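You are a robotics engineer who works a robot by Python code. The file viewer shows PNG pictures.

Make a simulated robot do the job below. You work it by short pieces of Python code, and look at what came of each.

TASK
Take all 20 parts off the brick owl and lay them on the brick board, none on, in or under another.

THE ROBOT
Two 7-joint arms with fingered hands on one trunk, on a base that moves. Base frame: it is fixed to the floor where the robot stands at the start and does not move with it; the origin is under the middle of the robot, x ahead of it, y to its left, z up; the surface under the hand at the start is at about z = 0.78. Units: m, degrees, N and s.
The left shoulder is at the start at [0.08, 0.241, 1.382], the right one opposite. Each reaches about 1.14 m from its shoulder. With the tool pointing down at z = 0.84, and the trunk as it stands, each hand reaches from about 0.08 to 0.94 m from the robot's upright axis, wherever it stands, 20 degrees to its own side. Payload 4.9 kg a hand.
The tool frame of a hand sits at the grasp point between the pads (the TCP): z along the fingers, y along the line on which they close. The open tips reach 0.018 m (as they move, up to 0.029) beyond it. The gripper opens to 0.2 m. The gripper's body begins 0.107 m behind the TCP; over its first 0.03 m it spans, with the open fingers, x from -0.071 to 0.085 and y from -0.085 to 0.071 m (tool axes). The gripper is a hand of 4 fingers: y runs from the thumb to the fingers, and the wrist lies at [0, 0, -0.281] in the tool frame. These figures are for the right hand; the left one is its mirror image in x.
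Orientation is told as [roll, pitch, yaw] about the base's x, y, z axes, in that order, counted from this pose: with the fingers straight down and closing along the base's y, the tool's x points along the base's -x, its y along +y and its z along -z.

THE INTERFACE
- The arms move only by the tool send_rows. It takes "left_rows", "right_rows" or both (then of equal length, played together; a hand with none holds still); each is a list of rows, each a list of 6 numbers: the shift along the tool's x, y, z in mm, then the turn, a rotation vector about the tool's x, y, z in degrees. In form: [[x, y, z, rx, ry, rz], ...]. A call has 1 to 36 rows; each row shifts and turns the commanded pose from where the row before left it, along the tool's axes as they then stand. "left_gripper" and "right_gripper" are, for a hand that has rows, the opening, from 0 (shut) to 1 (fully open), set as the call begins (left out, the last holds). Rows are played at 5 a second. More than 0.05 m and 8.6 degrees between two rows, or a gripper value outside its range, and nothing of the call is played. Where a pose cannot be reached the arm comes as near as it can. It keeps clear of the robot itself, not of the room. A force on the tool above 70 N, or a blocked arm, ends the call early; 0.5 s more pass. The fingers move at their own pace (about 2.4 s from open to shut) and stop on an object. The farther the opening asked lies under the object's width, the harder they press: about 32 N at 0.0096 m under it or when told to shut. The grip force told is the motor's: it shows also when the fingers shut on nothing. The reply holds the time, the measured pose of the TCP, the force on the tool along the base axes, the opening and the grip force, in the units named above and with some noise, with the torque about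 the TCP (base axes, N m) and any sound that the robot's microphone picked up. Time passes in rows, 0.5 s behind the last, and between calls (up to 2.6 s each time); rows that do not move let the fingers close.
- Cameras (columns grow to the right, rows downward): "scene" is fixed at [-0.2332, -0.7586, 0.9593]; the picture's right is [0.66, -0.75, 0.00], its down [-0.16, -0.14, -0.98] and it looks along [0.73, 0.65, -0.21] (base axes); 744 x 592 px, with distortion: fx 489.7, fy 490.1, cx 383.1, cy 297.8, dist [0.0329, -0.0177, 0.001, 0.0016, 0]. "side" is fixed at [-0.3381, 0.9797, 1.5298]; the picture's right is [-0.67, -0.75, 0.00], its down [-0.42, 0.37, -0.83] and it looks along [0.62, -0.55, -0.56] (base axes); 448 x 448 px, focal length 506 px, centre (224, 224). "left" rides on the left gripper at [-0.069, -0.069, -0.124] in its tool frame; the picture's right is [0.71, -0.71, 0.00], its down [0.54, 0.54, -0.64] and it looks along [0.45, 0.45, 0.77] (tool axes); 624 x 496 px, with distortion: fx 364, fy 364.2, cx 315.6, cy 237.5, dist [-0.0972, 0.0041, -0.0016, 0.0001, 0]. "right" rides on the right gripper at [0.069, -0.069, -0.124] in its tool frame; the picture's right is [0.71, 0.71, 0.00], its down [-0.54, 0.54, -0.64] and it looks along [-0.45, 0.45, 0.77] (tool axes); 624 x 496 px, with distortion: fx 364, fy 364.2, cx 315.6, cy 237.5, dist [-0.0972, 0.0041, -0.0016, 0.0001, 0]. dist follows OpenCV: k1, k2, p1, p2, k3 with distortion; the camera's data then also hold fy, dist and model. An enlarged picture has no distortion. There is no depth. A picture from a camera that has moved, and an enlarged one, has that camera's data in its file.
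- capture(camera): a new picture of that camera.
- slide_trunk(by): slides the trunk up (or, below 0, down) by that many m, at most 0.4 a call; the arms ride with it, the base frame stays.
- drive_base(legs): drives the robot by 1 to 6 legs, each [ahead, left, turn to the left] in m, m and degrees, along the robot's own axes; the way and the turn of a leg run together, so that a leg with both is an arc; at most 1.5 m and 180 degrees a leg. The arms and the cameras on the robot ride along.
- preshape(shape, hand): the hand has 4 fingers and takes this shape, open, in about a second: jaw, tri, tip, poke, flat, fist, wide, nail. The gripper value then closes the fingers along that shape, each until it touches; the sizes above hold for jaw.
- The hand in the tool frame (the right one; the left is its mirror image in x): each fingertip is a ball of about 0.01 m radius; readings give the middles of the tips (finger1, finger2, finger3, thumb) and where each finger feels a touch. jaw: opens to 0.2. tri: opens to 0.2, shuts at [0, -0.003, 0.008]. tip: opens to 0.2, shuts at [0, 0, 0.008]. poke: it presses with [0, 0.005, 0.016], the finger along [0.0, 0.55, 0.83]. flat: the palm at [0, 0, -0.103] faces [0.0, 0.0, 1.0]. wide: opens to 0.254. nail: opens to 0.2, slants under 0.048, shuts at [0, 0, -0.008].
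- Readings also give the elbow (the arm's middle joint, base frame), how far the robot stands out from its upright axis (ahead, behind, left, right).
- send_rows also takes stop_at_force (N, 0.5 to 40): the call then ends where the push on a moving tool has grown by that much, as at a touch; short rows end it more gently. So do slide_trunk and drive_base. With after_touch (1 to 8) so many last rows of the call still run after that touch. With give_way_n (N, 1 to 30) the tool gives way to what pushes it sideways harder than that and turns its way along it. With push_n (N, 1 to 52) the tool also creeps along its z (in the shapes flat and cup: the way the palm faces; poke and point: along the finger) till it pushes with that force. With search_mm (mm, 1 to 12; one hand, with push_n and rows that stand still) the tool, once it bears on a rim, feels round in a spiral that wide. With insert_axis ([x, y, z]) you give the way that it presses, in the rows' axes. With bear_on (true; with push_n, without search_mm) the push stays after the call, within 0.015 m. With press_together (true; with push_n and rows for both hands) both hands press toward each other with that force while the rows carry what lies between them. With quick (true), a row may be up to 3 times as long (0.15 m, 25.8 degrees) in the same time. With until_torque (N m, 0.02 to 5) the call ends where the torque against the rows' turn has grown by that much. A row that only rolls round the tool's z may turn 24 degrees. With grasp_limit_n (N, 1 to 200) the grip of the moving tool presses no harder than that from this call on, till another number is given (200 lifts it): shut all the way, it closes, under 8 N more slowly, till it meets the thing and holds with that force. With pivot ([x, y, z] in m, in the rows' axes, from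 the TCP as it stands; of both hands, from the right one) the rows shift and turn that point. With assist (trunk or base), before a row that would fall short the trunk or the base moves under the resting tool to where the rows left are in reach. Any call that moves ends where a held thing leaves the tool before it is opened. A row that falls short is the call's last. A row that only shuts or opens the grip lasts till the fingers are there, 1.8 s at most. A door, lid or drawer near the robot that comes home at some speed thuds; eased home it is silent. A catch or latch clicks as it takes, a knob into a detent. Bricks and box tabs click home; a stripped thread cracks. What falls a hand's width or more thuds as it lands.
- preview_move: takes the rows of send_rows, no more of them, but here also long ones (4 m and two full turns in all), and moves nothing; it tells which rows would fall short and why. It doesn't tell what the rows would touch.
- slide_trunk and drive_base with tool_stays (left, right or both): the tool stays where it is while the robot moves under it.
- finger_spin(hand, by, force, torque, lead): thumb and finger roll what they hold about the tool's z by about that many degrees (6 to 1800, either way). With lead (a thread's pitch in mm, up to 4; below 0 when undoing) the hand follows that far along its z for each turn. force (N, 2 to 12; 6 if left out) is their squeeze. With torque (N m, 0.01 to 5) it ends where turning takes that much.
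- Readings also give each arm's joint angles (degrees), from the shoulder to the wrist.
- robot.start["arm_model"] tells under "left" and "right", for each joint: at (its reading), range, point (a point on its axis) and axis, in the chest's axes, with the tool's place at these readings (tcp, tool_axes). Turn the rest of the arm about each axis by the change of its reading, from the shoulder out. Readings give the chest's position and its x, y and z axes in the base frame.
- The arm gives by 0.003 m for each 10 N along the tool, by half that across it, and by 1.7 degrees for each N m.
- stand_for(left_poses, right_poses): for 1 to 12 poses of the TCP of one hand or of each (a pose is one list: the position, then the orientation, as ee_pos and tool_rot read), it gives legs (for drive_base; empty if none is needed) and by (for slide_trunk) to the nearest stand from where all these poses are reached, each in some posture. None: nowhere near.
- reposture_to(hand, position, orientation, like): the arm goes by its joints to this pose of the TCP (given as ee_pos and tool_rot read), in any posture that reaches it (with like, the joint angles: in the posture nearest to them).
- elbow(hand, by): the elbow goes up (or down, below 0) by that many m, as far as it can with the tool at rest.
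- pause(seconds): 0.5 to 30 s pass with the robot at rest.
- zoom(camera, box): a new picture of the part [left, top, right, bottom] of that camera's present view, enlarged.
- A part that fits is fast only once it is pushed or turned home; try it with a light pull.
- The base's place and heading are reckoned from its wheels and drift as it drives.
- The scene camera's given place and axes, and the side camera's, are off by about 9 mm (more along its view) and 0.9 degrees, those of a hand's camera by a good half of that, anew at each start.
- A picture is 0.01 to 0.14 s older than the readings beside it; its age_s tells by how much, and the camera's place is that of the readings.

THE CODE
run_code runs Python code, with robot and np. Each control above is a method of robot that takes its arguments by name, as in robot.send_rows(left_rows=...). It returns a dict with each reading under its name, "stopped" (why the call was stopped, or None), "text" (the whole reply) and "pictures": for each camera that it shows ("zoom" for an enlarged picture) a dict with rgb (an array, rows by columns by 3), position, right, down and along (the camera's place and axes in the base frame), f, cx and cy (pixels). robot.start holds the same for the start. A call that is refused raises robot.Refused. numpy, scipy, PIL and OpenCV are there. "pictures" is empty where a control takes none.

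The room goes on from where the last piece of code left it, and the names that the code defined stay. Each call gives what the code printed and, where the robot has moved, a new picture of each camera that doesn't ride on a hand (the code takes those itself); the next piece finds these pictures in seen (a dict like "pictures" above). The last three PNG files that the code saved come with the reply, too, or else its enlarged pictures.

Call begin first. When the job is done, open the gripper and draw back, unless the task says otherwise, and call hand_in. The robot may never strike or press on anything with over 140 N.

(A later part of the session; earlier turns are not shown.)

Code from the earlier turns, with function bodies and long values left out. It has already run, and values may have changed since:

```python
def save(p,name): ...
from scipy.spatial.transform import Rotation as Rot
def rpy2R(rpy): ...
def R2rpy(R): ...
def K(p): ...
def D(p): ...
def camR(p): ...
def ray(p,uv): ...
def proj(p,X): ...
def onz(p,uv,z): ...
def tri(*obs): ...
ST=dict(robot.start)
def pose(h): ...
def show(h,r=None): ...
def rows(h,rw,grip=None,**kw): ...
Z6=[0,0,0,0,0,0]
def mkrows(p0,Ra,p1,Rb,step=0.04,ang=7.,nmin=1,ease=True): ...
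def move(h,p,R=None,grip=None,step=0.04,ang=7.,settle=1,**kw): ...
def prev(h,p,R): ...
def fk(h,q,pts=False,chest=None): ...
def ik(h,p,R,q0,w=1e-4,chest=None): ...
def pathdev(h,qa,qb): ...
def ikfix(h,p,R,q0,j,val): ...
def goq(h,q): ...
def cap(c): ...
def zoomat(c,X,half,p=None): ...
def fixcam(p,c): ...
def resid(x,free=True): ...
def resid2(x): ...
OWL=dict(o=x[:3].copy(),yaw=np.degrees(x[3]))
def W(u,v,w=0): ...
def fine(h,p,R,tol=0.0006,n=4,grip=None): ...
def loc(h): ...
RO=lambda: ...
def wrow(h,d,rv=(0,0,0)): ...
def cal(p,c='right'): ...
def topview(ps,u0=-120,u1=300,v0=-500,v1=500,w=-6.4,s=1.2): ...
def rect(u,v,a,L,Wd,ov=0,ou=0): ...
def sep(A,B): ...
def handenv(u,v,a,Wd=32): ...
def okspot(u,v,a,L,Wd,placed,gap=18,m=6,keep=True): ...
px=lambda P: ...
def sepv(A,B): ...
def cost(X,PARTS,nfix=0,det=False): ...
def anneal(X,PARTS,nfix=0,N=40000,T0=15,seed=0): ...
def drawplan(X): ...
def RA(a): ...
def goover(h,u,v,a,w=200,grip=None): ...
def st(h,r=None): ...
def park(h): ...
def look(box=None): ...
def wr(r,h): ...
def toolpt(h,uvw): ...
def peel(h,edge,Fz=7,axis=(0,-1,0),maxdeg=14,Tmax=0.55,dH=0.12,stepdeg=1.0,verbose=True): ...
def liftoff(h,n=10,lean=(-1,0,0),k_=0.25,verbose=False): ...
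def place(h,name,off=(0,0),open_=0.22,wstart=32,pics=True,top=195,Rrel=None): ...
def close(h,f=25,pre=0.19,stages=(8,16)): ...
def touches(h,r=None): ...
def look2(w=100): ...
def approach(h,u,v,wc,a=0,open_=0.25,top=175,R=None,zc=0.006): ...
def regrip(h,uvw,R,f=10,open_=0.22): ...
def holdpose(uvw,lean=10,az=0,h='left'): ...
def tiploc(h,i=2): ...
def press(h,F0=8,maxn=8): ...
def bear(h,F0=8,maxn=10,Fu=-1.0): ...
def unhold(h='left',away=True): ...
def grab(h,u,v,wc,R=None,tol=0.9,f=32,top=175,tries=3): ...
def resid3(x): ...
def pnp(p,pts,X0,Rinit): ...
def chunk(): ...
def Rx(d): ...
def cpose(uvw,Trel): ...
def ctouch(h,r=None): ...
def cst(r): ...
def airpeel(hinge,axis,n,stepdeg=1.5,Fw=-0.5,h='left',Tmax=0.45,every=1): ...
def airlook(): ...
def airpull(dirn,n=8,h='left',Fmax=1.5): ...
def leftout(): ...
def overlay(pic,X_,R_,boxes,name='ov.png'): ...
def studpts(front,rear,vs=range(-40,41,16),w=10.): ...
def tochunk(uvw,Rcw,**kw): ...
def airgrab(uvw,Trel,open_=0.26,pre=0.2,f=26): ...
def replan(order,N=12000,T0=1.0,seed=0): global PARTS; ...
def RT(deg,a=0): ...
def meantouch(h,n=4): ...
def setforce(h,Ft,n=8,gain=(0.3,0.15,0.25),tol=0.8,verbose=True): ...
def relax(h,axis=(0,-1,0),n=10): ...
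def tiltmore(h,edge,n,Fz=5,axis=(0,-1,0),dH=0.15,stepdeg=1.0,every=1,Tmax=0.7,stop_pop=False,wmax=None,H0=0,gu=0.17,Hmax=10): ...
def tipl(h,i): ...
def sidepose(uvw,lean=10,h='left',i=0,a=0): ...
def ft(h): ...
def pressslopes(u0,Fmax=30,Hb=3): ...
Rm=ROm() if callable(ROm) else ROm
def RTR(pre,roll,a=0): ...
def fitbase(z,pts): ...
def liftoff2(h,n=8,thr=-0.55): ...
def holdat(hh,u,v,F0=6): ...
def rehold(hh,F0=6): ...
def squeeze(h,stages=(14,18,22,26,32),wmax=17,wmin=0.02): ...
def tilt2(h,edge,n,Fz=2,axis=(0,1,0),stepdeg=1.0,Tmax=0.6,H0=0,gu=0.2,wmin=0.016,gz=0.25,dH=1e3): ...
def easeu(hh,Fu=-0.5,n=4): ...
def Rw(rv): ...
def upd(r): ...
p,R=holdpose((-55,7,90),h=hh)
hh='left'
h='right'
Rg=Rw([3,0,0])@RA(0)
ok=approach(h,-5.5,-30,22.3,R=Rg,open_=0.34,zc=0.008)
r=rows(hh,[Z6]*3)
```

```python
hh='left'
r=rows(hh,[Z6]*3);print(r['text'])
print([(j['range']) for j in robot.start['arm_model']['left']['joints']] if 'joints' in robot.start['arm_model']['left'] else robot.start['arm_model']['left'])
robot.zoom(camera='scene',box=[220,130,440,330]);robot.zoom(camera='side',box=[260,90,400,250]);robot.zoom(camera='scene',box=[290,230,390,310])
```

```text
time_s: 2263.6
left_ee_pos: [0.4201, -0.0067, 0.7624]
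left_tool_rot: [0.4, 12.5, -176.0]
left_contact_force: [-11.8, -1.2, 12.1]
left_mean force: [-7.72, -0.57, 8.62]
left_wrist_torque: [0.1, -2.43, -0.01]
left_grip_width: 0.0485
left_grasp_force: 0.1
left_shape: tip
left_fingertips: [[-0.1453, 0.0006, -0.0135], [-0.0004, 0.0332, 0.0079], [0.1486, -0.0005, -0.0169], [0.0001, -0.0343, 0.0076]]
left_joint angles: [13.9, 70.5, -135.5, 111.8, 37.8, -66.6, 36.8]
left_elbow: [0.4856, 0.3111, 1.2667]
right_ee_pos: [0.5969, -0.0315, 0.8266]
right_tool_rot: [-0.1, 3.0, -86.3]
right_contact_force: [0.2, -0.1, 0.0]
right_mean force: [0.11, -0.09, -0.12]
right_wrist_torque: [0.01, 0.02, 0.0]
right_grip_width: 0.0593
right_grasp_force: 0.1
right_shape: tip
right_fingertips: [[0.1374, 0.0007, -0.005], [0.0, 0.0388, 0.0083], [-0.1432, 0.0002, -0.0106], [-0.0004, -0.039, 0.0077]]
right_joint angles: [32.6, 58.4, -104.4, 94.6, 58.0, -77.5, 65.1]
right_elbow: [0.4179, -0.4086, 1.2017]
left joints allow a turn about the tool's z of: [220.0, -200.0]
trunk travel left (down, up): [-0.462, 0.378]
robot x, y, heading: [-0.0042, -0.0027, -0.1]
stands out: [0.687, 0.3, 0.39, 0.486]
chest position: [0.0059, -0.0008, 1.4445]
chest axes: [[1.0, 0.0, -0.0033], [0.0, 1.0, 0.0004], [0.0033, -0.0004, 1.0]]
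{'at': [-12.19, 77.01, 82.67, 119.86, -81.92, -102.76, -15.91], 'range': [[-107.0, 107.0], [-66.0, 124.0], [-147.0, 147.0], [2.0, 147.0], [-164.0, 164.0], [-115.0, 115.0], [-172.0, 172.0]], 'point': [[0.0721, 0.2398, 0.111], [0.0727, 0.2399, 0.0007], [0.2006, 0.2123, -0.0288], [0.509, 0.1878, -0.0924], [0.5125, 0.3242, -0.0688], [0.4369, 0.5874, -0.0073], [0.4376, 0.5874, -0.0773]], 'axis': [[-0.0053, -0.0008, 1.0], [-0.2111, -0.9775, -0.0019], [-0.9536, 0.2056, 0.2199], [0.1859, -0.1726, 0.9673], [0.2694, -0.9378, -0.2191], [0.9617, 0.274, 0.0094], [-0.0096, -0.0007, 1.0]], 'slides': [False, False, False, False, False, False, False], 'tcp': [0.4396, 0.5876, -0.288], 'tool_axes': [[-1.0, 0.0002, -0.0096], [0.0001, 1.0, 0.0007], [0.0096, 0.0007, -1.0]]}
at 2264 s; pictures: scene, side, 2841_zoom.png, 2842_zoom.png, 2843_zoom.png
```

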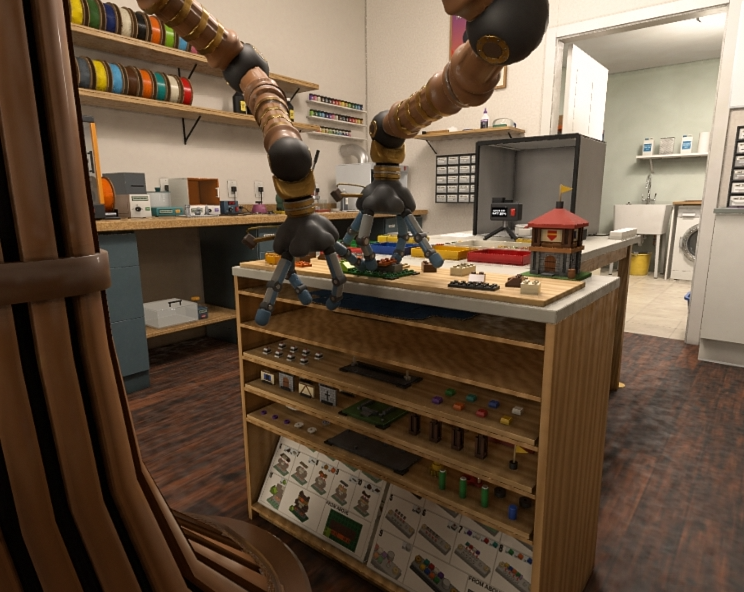

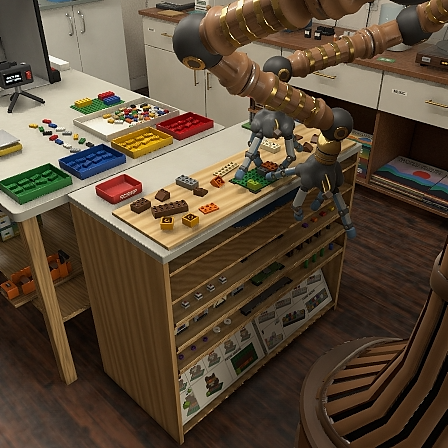

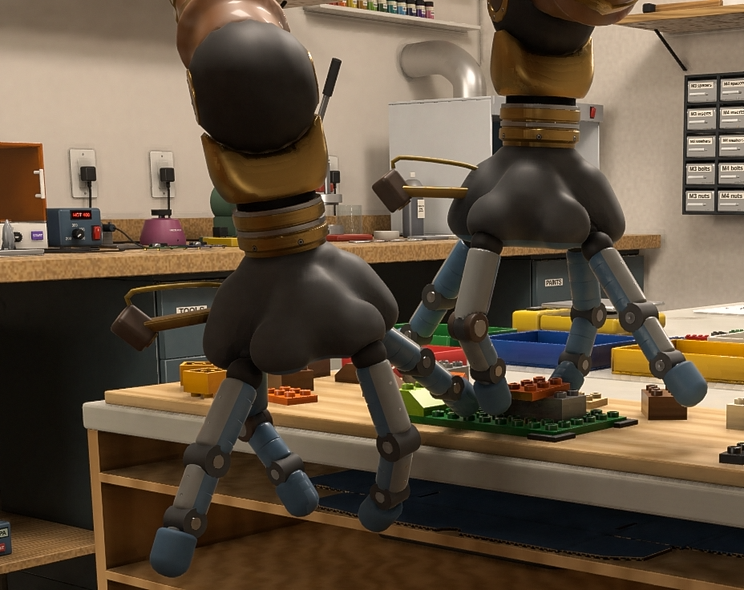

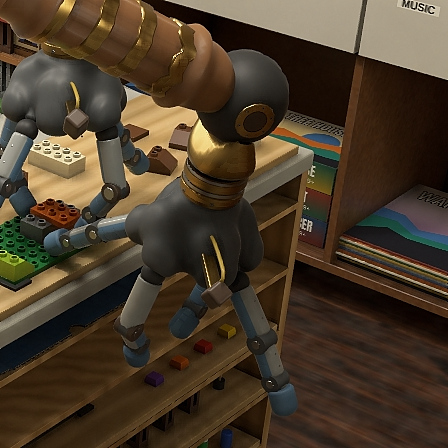

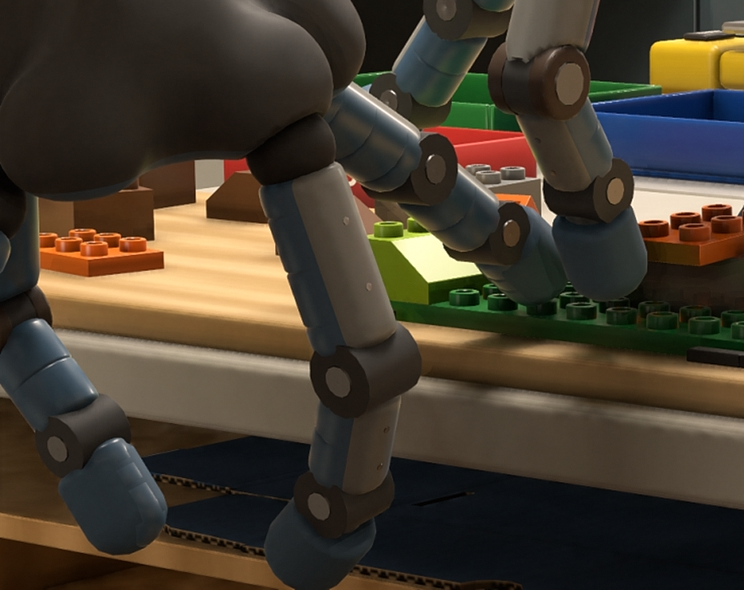

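```python
hh='left'
for k in range(10):
    r=rows(hh,[wrow(hh,[-0.7,0,1.8]),Z6,Z6,Z6]);F,T=st(hh,r);print('   ',tipl(hh,2),touches(hh,r),r['left_contact_force'])
    if F[2]<4: break
robot.zoom(camera='scene',box=[335,230,415,294])
```

```text
l 2264.5 uvw [-181.4    5.3  -33.3] rot [0.3, 12.2, -176.1] F [-6.7  0.1  7.9] T [ 0.04 -0.5   0.03] w 0.0485 g 0.0 tips [[33.2, 7.9], [-34.3, 7.6]] 
    [-40.    6.2  14.8] None [-3.5, 0.0, 4.5]
l 2265.4 uvw [-182.2    7.9  -33. ] rot [0.6, 12.3, -175.8] F [-9.3  0.   8.2] T [ 0.02 -0.61  0.03] w 0.0485 g 0.1 tips [[33.2, 7.9], [-34.3, 7.6]] 
    [-41.9   8.5  12.7] None [-4.2, -0.3, 3.0]
l 2266.3 uvw [-183.7    6.9  -30.4] rot [0.4, 11.8, -175.9] F [-7.6  0.5  6.3] T [ 0.04 -0.42 -0.02] w 0.0485 g 0.0 tips [[33.2, 7.9], [-34.3, 7.6]] 
    [-43.3   8.   13.3] None [-2.3, -0.8, 3.1]
l 2267.2 uvw [-183.1    6.1  -29.8] rot [0.4, 11.4, -176.0] F [-6.   0.1  5. ] T [ 0.03 -0.34  0.05] w 0.0485 g 0.1 tips [[33.2, 7.9], [-34.3, 7.6]] 
    [-42.4   6.9  13. ] None [-2.7, -0.8, 1.8]
l 2268.1 uvw [-182.2    8.   -28. ] rot [0.4, 11.3, -175.9] F [-5.7  0.2  5.1] T [-0.   -0.32  0.03] w 0.0485 g 0.0 tips [[33.2, 7.9], [-34.3, 7.6]] 
    [-41.4   9.1  14.5] None [-2.6, -0.2, 1.3]
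l 2269.0 uvw [-184.     8.4  -26.4] rot [0.3, 10.9, -176.0] F [-3.6 -0.2  3.5] T [ 0.04 -0.2   0.01] w 0.0485 g 0.0 tips [[33.2, 7.9], [-34.3, 7.6]] 
    [-42.9   9.2  15.1] None [-1.7, -0.3, 1.6]
at 2269 s; pictures: scene, side, 2851_zoom.png
```

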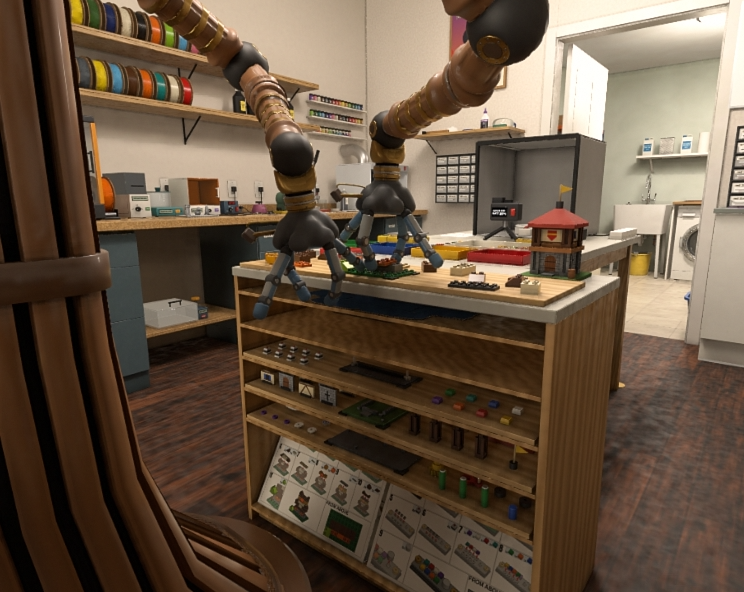

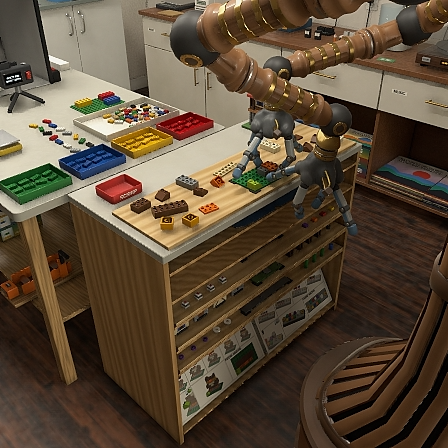

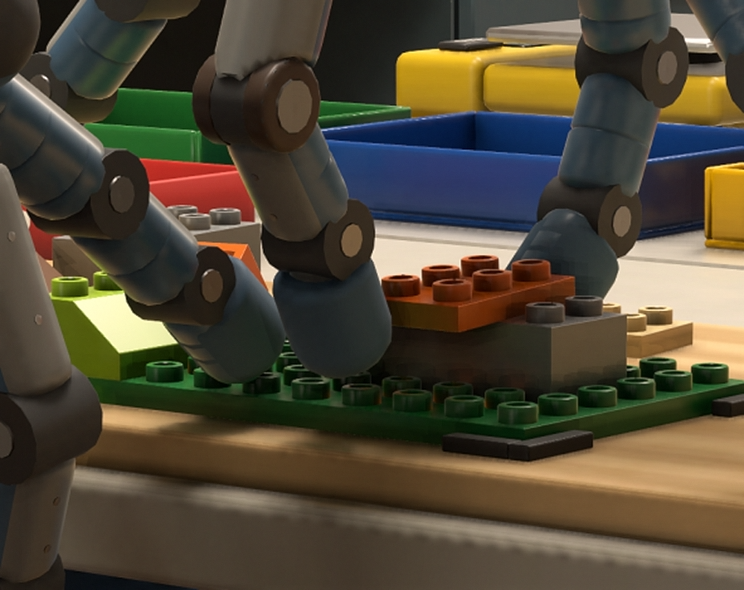

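```python
hh='left'
r=rows(hh,[wrow(hh,[0,0,2.5])]*5+[Z6]*2);st(hh,r)
def softhold(hh,u,v,F0=6):
    p,R=holdpose((u,v,22),h=hh);r=move(hh,p,R,step=0.005,settle=3,stop_at_force=3);st(hh,r);print('   ',tipl(hh,2))
    fine(hh,p,R,tol=0.001,n=2)
    for k in range(16):
        r=rows(hh,[Z6,Z6]);F,T=wr(r,hh)
        if F[2]>F0-0.6: break
        du=np.clip((F[0]-0.3)*0.25,-1,1) if F[2]>1 else 0
        r=rows(hh,[wrow(hh,[du,np.clip(F[1]*0.15,-1,1),-2.0]),Z6]);
    st(hh,r);print('   tip',tipl(hh,2),touches(hh,r))
softhold(hh,-28.5,15,6)
robot.zoom(camera='scene',box=[335,230,415,294]);robot.zoom(camera='side',box=[222,145,292,215])
```

```text
l 2270.5 uvw [-182.5    7.2  -15.6] rot [0.2, 9.7, -176.0] F [ 0.2 -0.2  0.1] T [-0.05 -0.03 -0.03] w 0.0485 g 0.0 tips [[33.2, 7.9], [-34.3, 7.6]] 
l 2272.3 uvw [-172.    16.9  -15.4] rot [-0.1, 10.1, -176.2] F [ 0.1  0.2 -0.2] T [0. 0. 0.] w 0.0485 g 0.0 tips [[33.2, 7.9], [-34.3, 7.6]] 
    [-29.9  16.6  22.7]
l 2285.8 uvw [-171.2   12.6  -35.4] rot [-0.1, 11.6, -176.1] F [-3.1 -0.1  5.8] T [-0.04 -1.44  0.03] w 0.0485 g 0.0 tips [[33.2, 7.9], [-34.3, 7.6]] 
   tip [-27.8  12.5  12.1] None
at 2286 s; pictures: scene, side, 2880_zoom.png, 2881_zoom.png
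```

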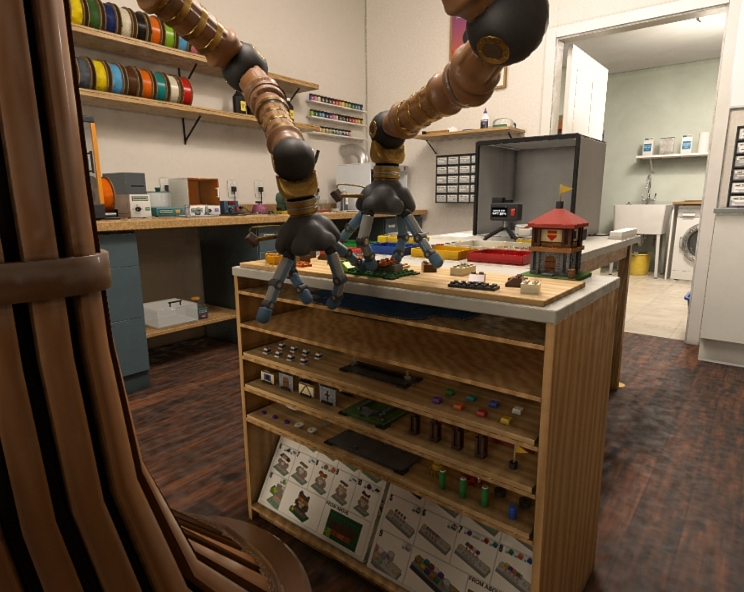

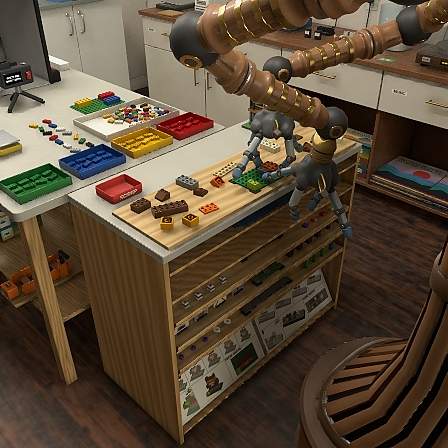

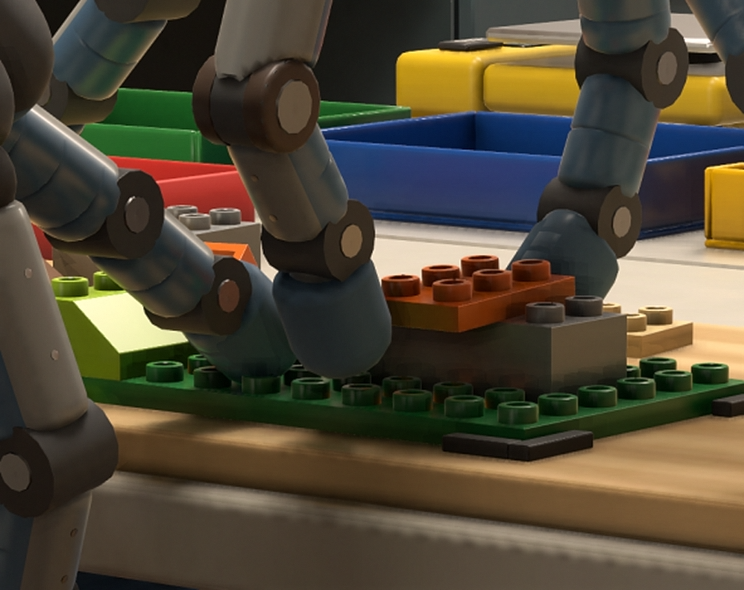

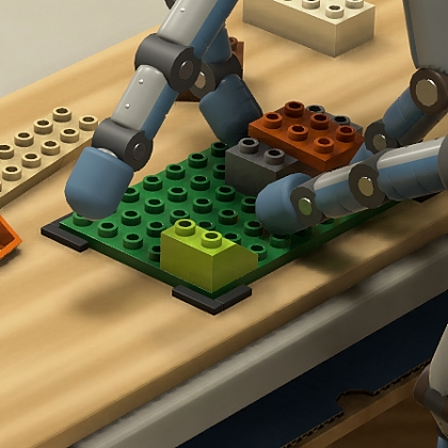

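```python
h='right'
Rg=Rw([3,0,0])@RA(0)
fine(h,W(-4.3,-30.5,30.3),Rg,tol=0.0006,n=3);st(h)
r=rows(h,[Z6]*2,grip=0.27)
ok=squeeze(h,(5,10,16,22,28,32),wmax=27,wmin=0.035);print(ok,meantouch(h))
r=rows('left',[Z6]*3);st('left',r)
robot.zoom(camera='scene',box=[335,230,415,294]);zoomat('right',W(-5,-33,22),130)
```

```text
r 2288.5 uvw [ -4.4 -30.4  30.2] rot [-0.2, 3.1, -85.8] F [ 0.3  0.1 -0.2] T [-0.01  0.   -0.01] w 0.0593 g 0.1 tips [[38.8, 8.3], [-39.0, 7.7]] 
r 2290.7 uvw [ -4.8 -29.7  32.9] rot [0.1, 3.1, -85.8] F [ 0.5 -0.5  4.6] T [ 0.02 -0.47  0.05] w 0.0347 g 5.4 tips [[28.0, 9.1], [-25.4, 7.9]] 
    None [[142.4, -0.3, -10.8], [-0.4, 28.0, 9.1], [-140.5, -0.2, -8.2], [0.3, -25.4, 7.9]]
halt
False None
l 2293.8 uvw [-171.4   14.   -34.9] rot [0.0, 11.8, -176.1] F [ 0.4 -0.1  1.8] T [-0.02 -0.34  0.01] w 0.0485 g 0.0 tips [[33.2, 7.9], [-34.3, 7.6]]
at 2295 s; pictures: scene, side, 2893_zoom.png, 2895_zoom.png
```

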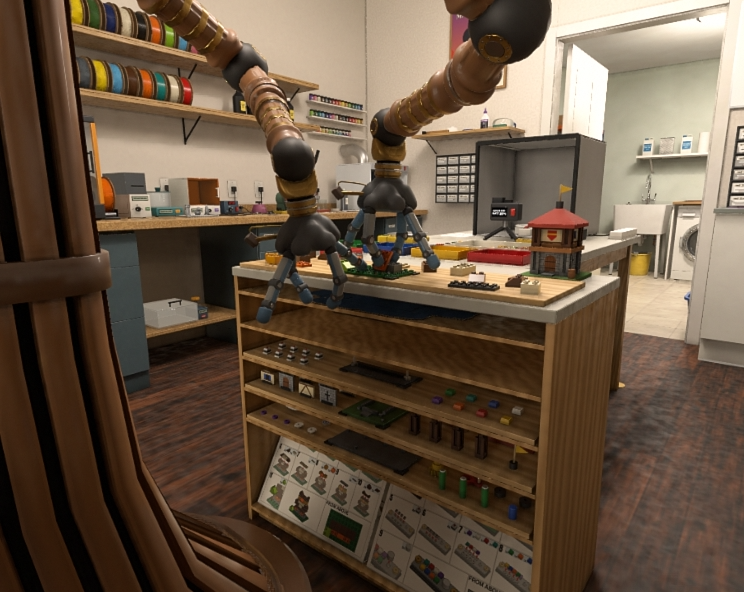

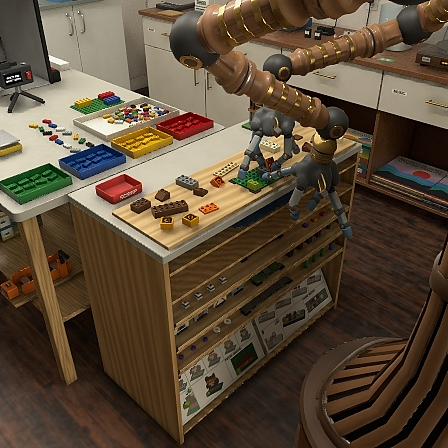

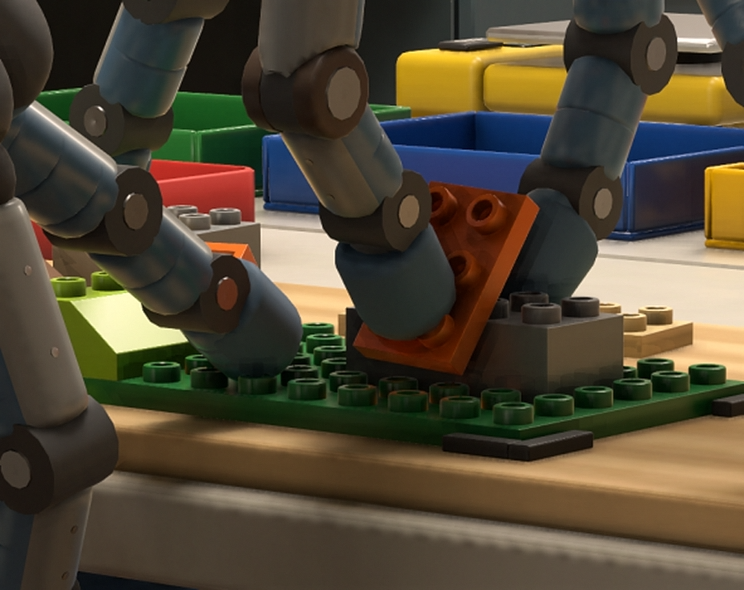

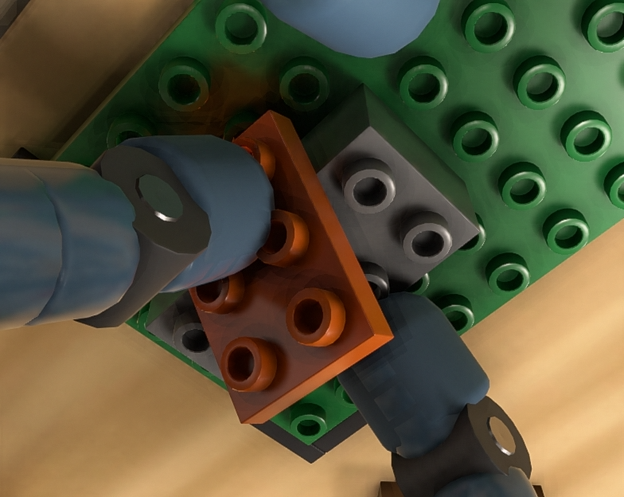

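```python
h='right'
r=rows(h,[Z6]*3);st(h,r);print([tipl(h,i) for i in range(4)])
for g in (0.19,0.21,0.23,0.26):
    r=rows(h,[Z6]*3,grip=g);st(h,r)
robot.zoom(camera='scene',box=[335,230,415,294]);robot.zoom(camera='side',box=[222,145,292,215]);zoomat('right',W(-5,-33,22),130)
```

```text
r 2298.3 uvw [ -2.2 -31.4  34.8] rot [0.5, 3.0, -86.1] F [ 3.6 -0.2  5.6] T [ 0.01 -0.36 -0.03] w 0.0326 g 5.3 tips [[23.1, 7.0], [-20.0, 5.5]] 
[array([-1.8, 89.2, 36.7]), array([ 21. , -30.9,  28. ]), array([  -2.1, -162.9,   28.5]), array([-22.1, -31.4,  29.1])]
r 2299.8 uvw [ -2.3 -30.5  33.6] rot [0.3, 3.1, -85.8] F [ 1.5 -0.4  3.2] T [-0.02 -0.12 -0.01] w 0.0387 g 0.1 tips [[29.4, 8.6], [-29.1, 7.8]] 
r 2300.6 uvw [ -2.4 -30.5  33.3] rot [0.2, 3.1, -85.8] F [ 0.3 -0.   0.4] T [ 0.01 -0.01  0.01] w 0.0422 g 0.1 tips [[31.0, 8.2], [-31.4, 9.0]] 
r 2301.4 uvw [ -2.3 -30.5  33.3] rot [0.2, 3.1, -85.8] F [ 0.2 -0.3  0.3] T [ 0.01  0.02 -0.02] w 0.0463 g 0.2 tips [[33.0, 8.5], [-32.7, 8.9]] 
r 2302.4 uvw [ -2.3 -30.5  33.3] rot [0.2, 3.1, -85.8] F [0.3 0.1 0.1] T [ 0.01 -0.   -0.01] w 0.0516 g 0.0 tips [[36.4, 7.5], [-36.5, 7.7]]
at 2302 s; pictures: scene, side, 2902_zoom.png, 2903_zoom.png, 2905_zoom.png
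```

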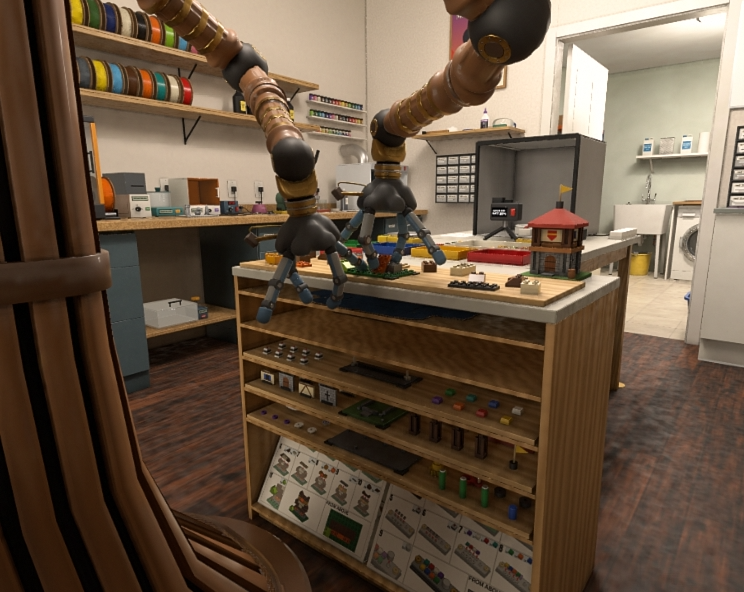

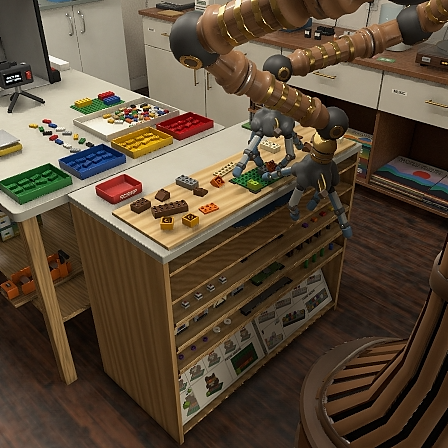

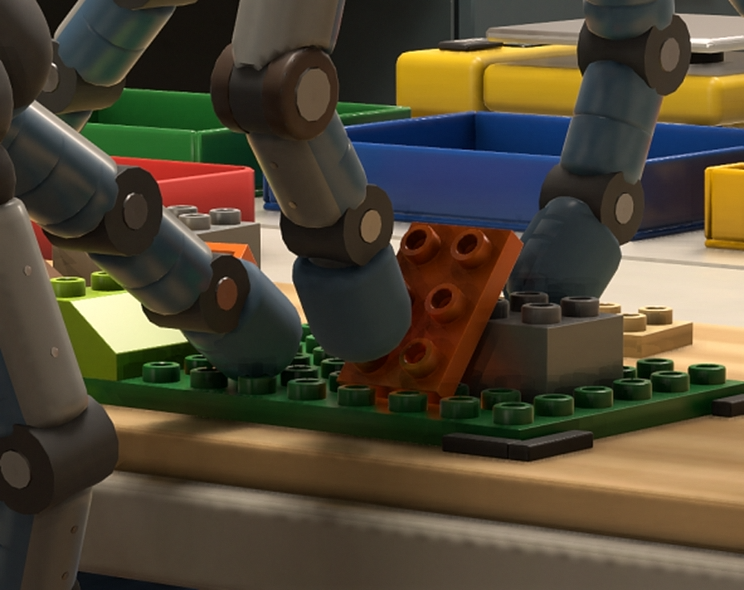

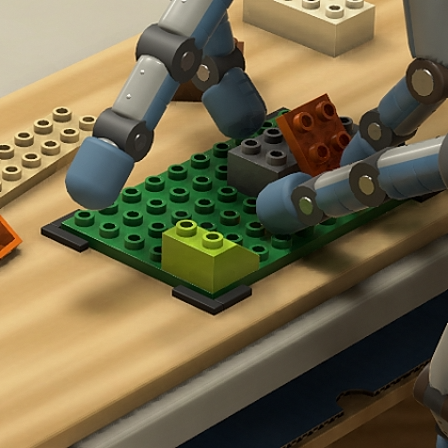

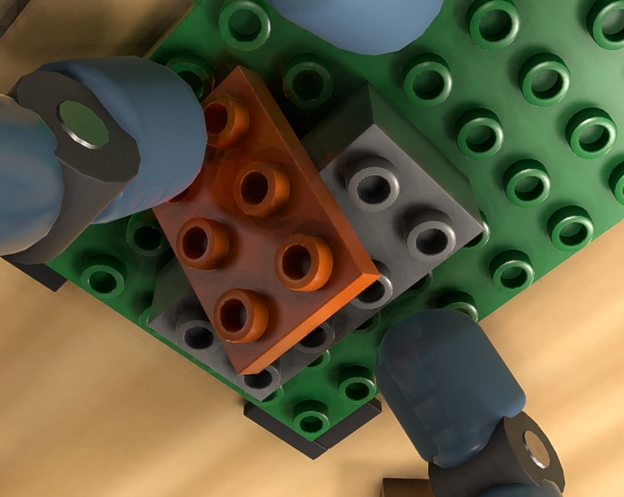

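```python
h='right';hh='left'
r=rows(h,[Z6]*2,grip=0.32)
r=rows(h,[wrow(h,[0,0,8])]*4+[wrow(h,[4,-4,25])]*3+[Z6]);st(h,r)
unhold('left',away=True)
r=move(h,W(0,-33,100),RA(45),step=0.02,ang=6,settle=3,grip=0.45);st(h,r)
z=zoomat('right',W(-12,-33,20),90)
```

```text
r 2305.3 uvw [  8.9 -43.6 139.1] rot [0.3, 3.1, -85.9] F [0.1 0.3 0.6] T [ 0.01 -0.    0.03] w 0.0638 g 0.1 tips [[42.4, 8.0], [-41.0, 7.9]] 
l 2307.1 uvw [-200.1   12.3    4.3] rot [0.1, 11.6, -176.0] F [-0.5 -0.2  0.8] T [-0.02 -0.03  0.02] w 0.0485 g 0.0 tips [[33.2, 7.9], [-34.3, 7.6]] 
r 2313.1 uvw [ -0.4 -35.2 100.7] rot [0.0, -0.1, -41.2] F [ 0.1  0.3 -0.1] T [-0.01  0.03 -0.02] w 0.0893 g 0.1 tips [[54.2, 8.4], [-54.6, 7.5]]
at 2313 s; pictures: scene, side, 2913_zoom.png
```

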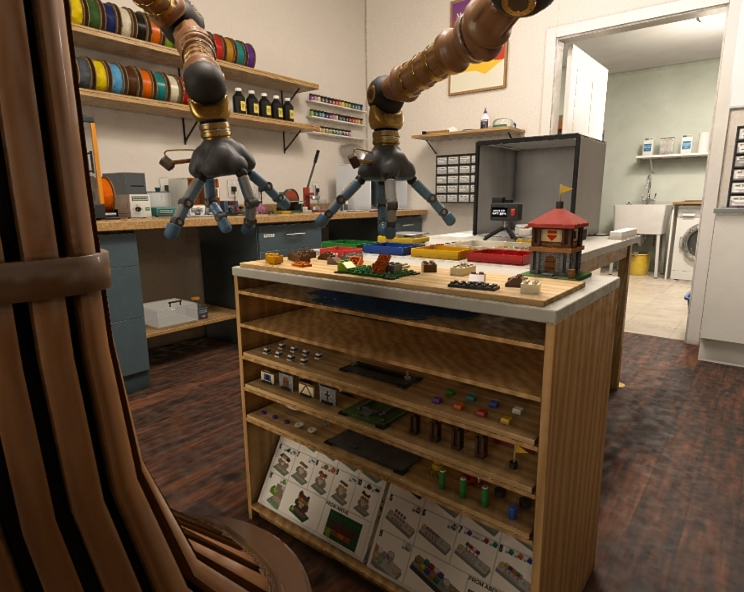

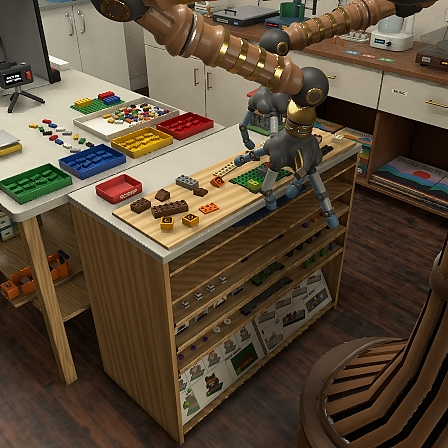

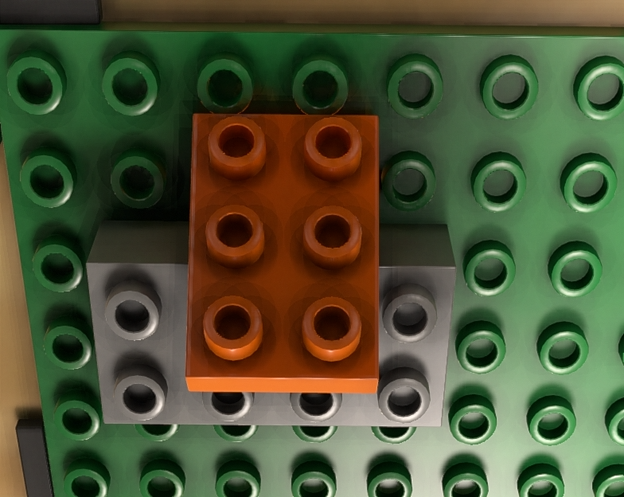

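```python
zc=cal(z)
pts=[((193,114),(-24,-16,6.4)),((379,116),(-24,16,6.4)),((186,377),(24,-16,6.4)),((378,379),(24,16,6.4)),((187,391),(24,-16,0)),((377,392),(24,16,0)),((237,142),(-16,-8,10)),((333,143),(-16,8,10)),((235,229),(0,-8,10)),((332,230),(0,8,10)),((232,321),(16,-8,10)),((332,321),(16,8,10))]
Xf,Rf=pnp(zc,pts,W(-14,-33,20),Rw([0,-52,0])@Rm)
toO=lambda X:(RO().apply(X-OWL['o'])*1000).round(1)
print(toO(Xf),Rot.from_matrix(Rm.T@Rf).as_rotvec(degrees=True).round(1))
for x_ in (-24,0,16,18,24): print(x_,toO(Xf+Rf@np.array([x_,0,3.2])/1000))
Xg,Rg_=pnp(zc,[((87,262),(-16,-32,19.2)),((455,267),(-16,32,19.2)),((441,426),(16,32,19.2)),((104,422),(16,-32,19.2)),((101,222),(-16,-32,0)),((447,226),(-16,32,0))],W(3.5,-33,0),Rm)
print(toO(Xg),Rot.from_matrix(Rm.T@Rg_).as_rotvec(degrees=True).round(1))
```

```text
rms 0.96
[-12.3 -31.9  18.5] [  0.1 -51.2  -0.3]
-24 [-29.8 -31.8   1.8]
0 [-14.8 -31.9  20.5]
16 [ -4.8 -32.   33. ]
18 [ -3.6 -32.   34.6]
24 [  0.2 -32.   39.2]
rms 1.08
[  4.8 -34.4  -1.7] [ 0.  -0.3 -0.4]
at 2313 s; pictures: none, as the robot has not moved
```

```python
h='right'
R=RA(90);print(prev(h,W(-4,-33,100),R).split('\n')[0])
r=move(h,W(-4,-33,100),R,grip=0.24,step=0.02,ang=6,settle=4)
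r=move(h,W(-4,-33,62),R,step=0.015,settle=2);fine(h,W(-4,-33,62),R,tol=0.001,n=2);st(h)
r=move(h,W(-4,-33,44),R,step=0.004,settle=2,stop_at_force=2.5);st(h,r)
if not r['stopped']: fine(h,W(-4,-33,43.5),R,tol=0.0006,n=3);st(h)
print([tipl(h,i) for i in range(4)],touches(h))
robot.zoom(camera='scene',box=[335,230,415,294]);robot.zoom(camera='side',box=[222,145,292,215]);zoomat('right',W(-5,-33,32),130)
```

```text
every row is in reach
r 2319.2 uvw [ -4.6 -31.9  62.5] rot [0.1, 0.2, 4.0] F [-0.2 -0.   0.1] T [-0.01  0.02  0.03] w 0.047 g 0.1 tips [[33.7, 8.3], [-34.1, 8.2]] 
r 2321.2 uvw [ -2.3 -33.3  44.2] rot [-0.2, -0.1, 3.7] F [-0.1 -0.  -0.3] T [-0.01 -0.02  0.  ] w 0.047 g 0.1 tips [[33.7, 8.3], [-34.1, 8.2]] 
r 2323.9 uvw [ -3.8 -33.6  42.9] rot [-0.1, 0.0, 3.7] F [-0.2 -0.3  0. ] T [-0.01 -0.03 -0.03] w 0.047 g 0.1 tips [[33.7, 8.3], [-34.1, 8.2]] 
[array([-150. ,  -33.3,   56.6]), array([-3.1,  0.1, 34.5]), array([142.7, -33.8,  56.9]), array([ -3.6, -67.7,  34.8])] None
at 2324 s; pictures: scene, side, 2924_zoom.png, 2925_zoom.png, 2927_zoom.png
```

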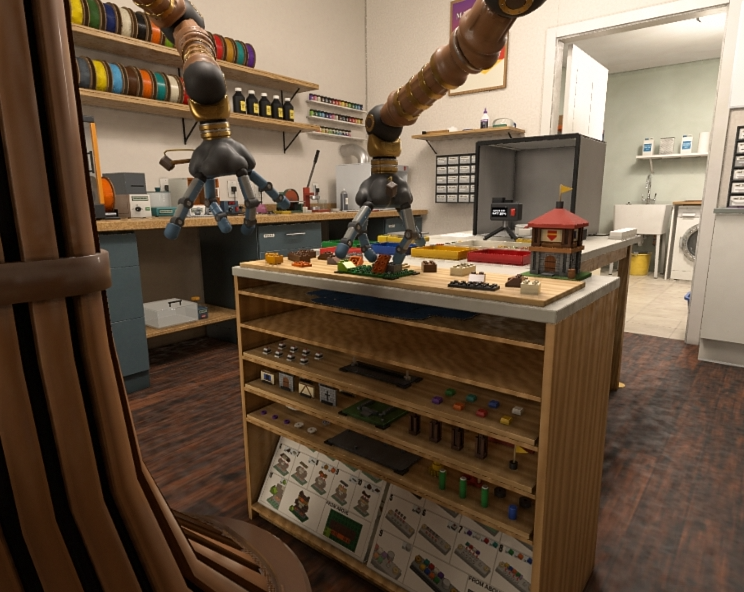

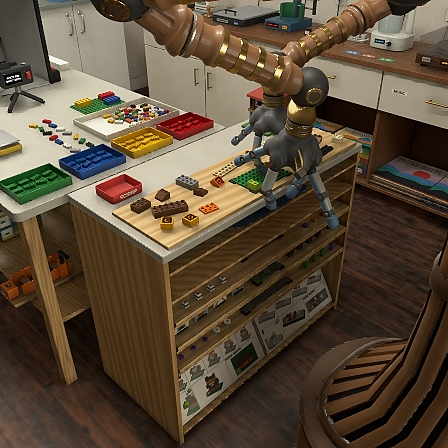

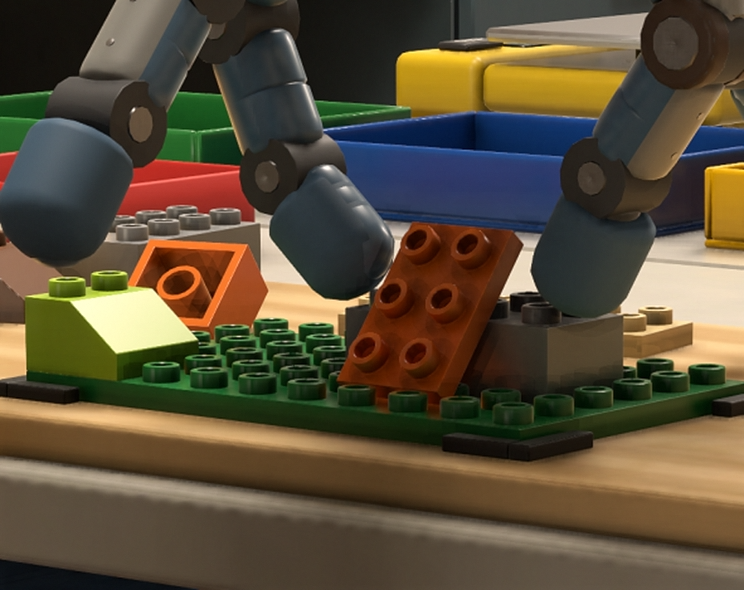

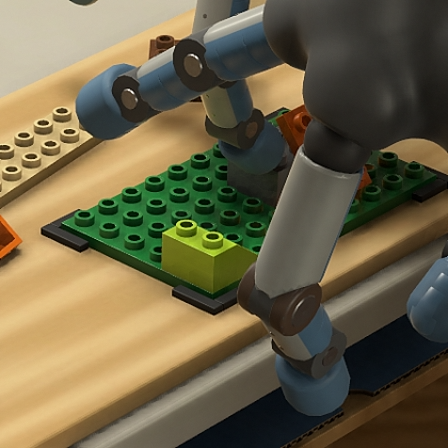

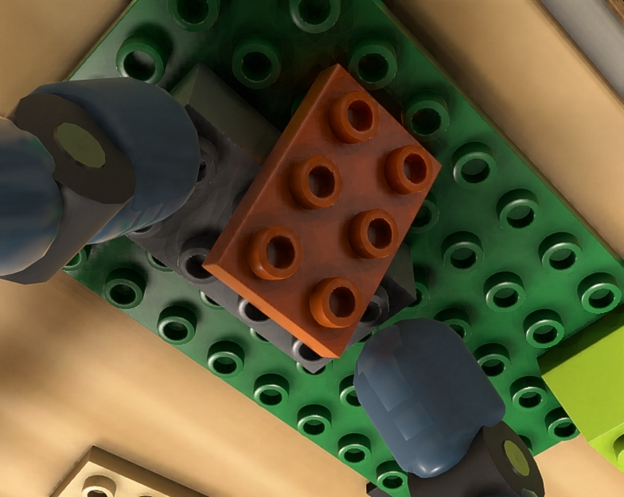

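```python
h='right'
fine(h,W(-4.3,-32.7,43.4),RA(90),tol=0.0006,n=2)
r=rows(h,[Z6]*3,grip=0.20);st(h,r)
r=rows(h,[Z6]*3,grip=0.175);st(h,r);print(touches(h,r))
r=rows(h,[Z6]*3,grip=0.14,grasp_limit_n=3);st(h,r);print(touches(h,r))
r=rows(h,[Z6]*3,grip=0.12,grasp_limit_n=5);st(h,r);print(touches(h,r))
robot.zoom(camera='scene',box=[335,230,415,294]);zoomat('right',W(-5,-33,32),130)
```

```text
r 2327.2 uvw [ -4.  -33.4  43.4] rot [0.1, -0.4, 4.1] F [0.  0.  0.2] T [0.02 0.02 0.  ] w 0.0401 g 0.3 tips [[29.7, 8.7], [-28.9, 7.4]] 
r 2328.4 uvw [ -4.  -33.4  43.5] rot [0.1, -0.4, 4.1] F [-0.1 -0.1  0.2] T [0.03 0.01 0.  ] w 0.0336 g 0.0 tips [[27.3, 8.7], [-28.1, 8.9]] 
None
r 2330.3 uvw [ -4.2 -33.4  46. ] rot [0.1, -0.4, 4.2] F [ 0.3 -0.2  2.4] T [-0.04 -0.03 -0.02] w 0.0323 g 3.1 tips [[23.2, 7.1], [-23.3, 6.9]] 
None
r 2331.6 uvw [ -3.8 -33.5  43.3] rot [0.1, -0.4, 4.2] F [-0.1 -0.1  0.8] T [-0.04 -0.01  0.02] w 0.0265 g 2.9 tips [[19.0, 5.7], [-20.5, 7.0]] 
[[-3.6, -20.5, 31.6], [-4.4, -46.1, 31.4]]
at 2332 s; pictures: scene, side, 2935_zoom.png, 2937_zoom.png
```

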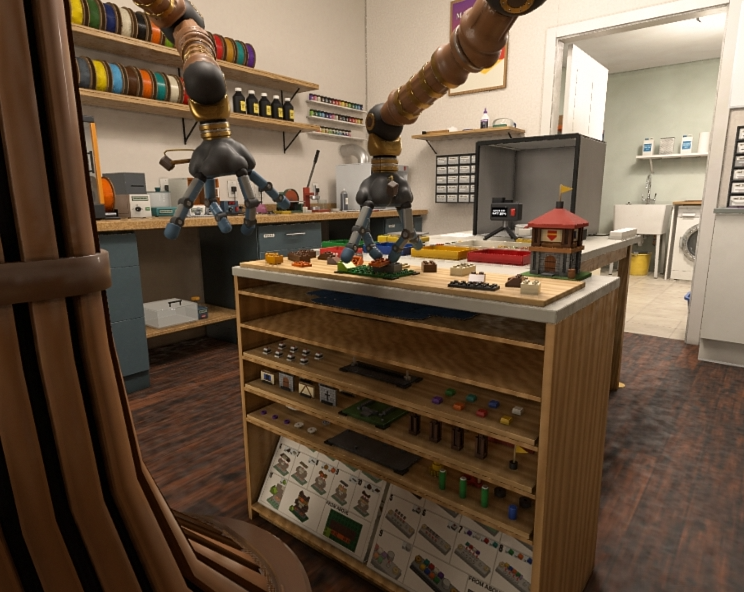

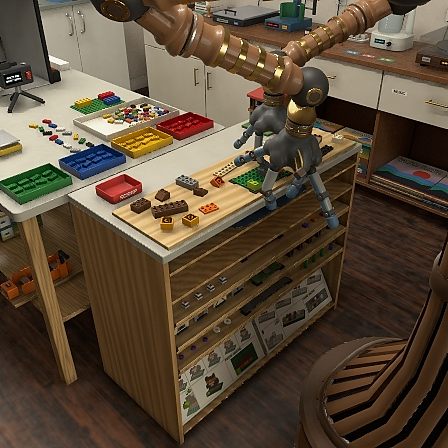

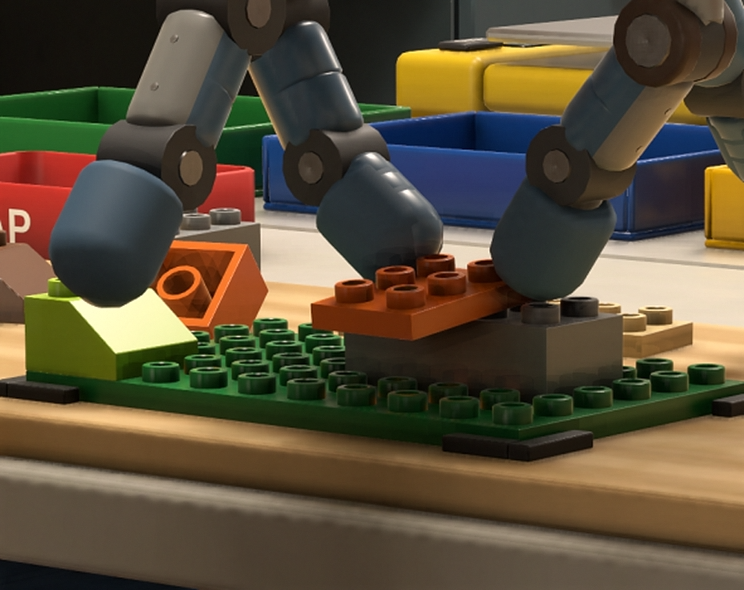

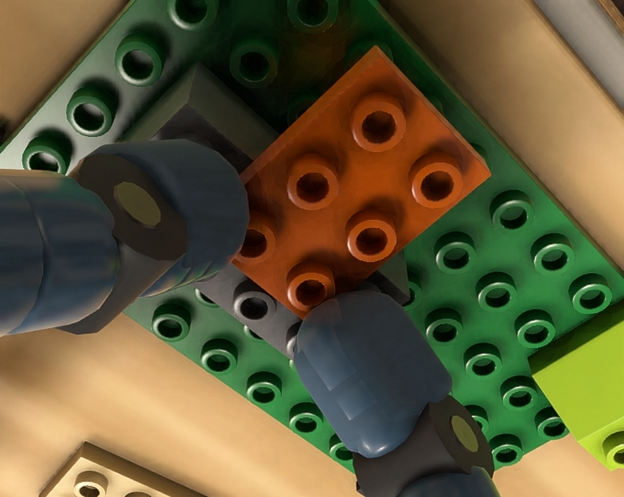

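```python
h='right'
r=rows(h,[Z6]*3);st(h,r);print(touches(h,r))
for k in range(5):
    r=rows(h,[wrow(h,[0,0,1.5]),Z6,Z6]);F,T=st(h,r);print('   ',touches(h,r))
    if F[2]<-0.8: break
robot.zoom(camera='scene',box=[335,230,415,294]);zoomat('right',W(-15,-33,32),130)
```

```text
r 2332.4 uvw [ -3.8 -33.5  43.5] rot [0.1, -0.4, 4.2] F [ 0.2 -0.4  1.9] T [ 0.04 -0.04  0.02] w 0.0251 g 2.9 tips [[19.1, 6.6], [-20.5, 7.0]] 
[[-3.9, -19.4, 31.0], [-4.2, -46.7, 31.3]]
r 2333.2 uvw [ -3.9 -34.1  45.8] rot [0.1, -0.4, 4.2] F [-0.  -0.8  0.4] T [-0.03  0.02  0.02] w 0.0251 g 3.0 tips [[19.1, 6.6], [-20.5, 7.0]] 
    [[-4.5, -21.6, 34.2], [-4.5, -47.2, 33.3]]
r 2334.3 uvw [ -4.5 -33.   47. ] rot [0.1, -0.4, 4.2] F [ 0.1 -0.3  0.3] T [ 0.02 -0.01 -0.01] w 0.0233 g 0.9 tips [[18.5, 7.3], [-20.0, 6.8]] 
    [[-4.3, -45.9, 32.8]]
r 2335.2 uvw [ -2.8 -33.5  48.1] rot [0.1, -0.4, 4.2] F [ 0.   0.  -0.2] T [ 0.01  0.02 -0.01] w 0.024 g 0.0 tips [[21.2, 7.4], [-22.1, 7.8]] ['stopped in row 3 (right hand): the held thing left the tool; the commanded pose is now the measured one']
    None
r 2335.9 uvw [ -2.6 -33.4  50.4] rot [0.1, -0.4, 4.2] F [ 0.2 -0.7 -0.5] T [ 0.02 -0.    0.  ] w 0.024 g 0.0 tips [[21.2, 7.4], [-22.1, 7.8]] 
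    None
r 2336.6 uvw [ -1.7 -32.1  52.3] rot [0.1, -0.4, 4.2] F [0.1 0.2 0.5] T [-0.02  0.02 -0.01] w 0.024 g 0.1 tips [[21.2, 7.4], [-22.1, 7.8]] 
    None
at 2337 s; pictures: scene, side, 2945_zoom.png, 2947_zoom.png
```

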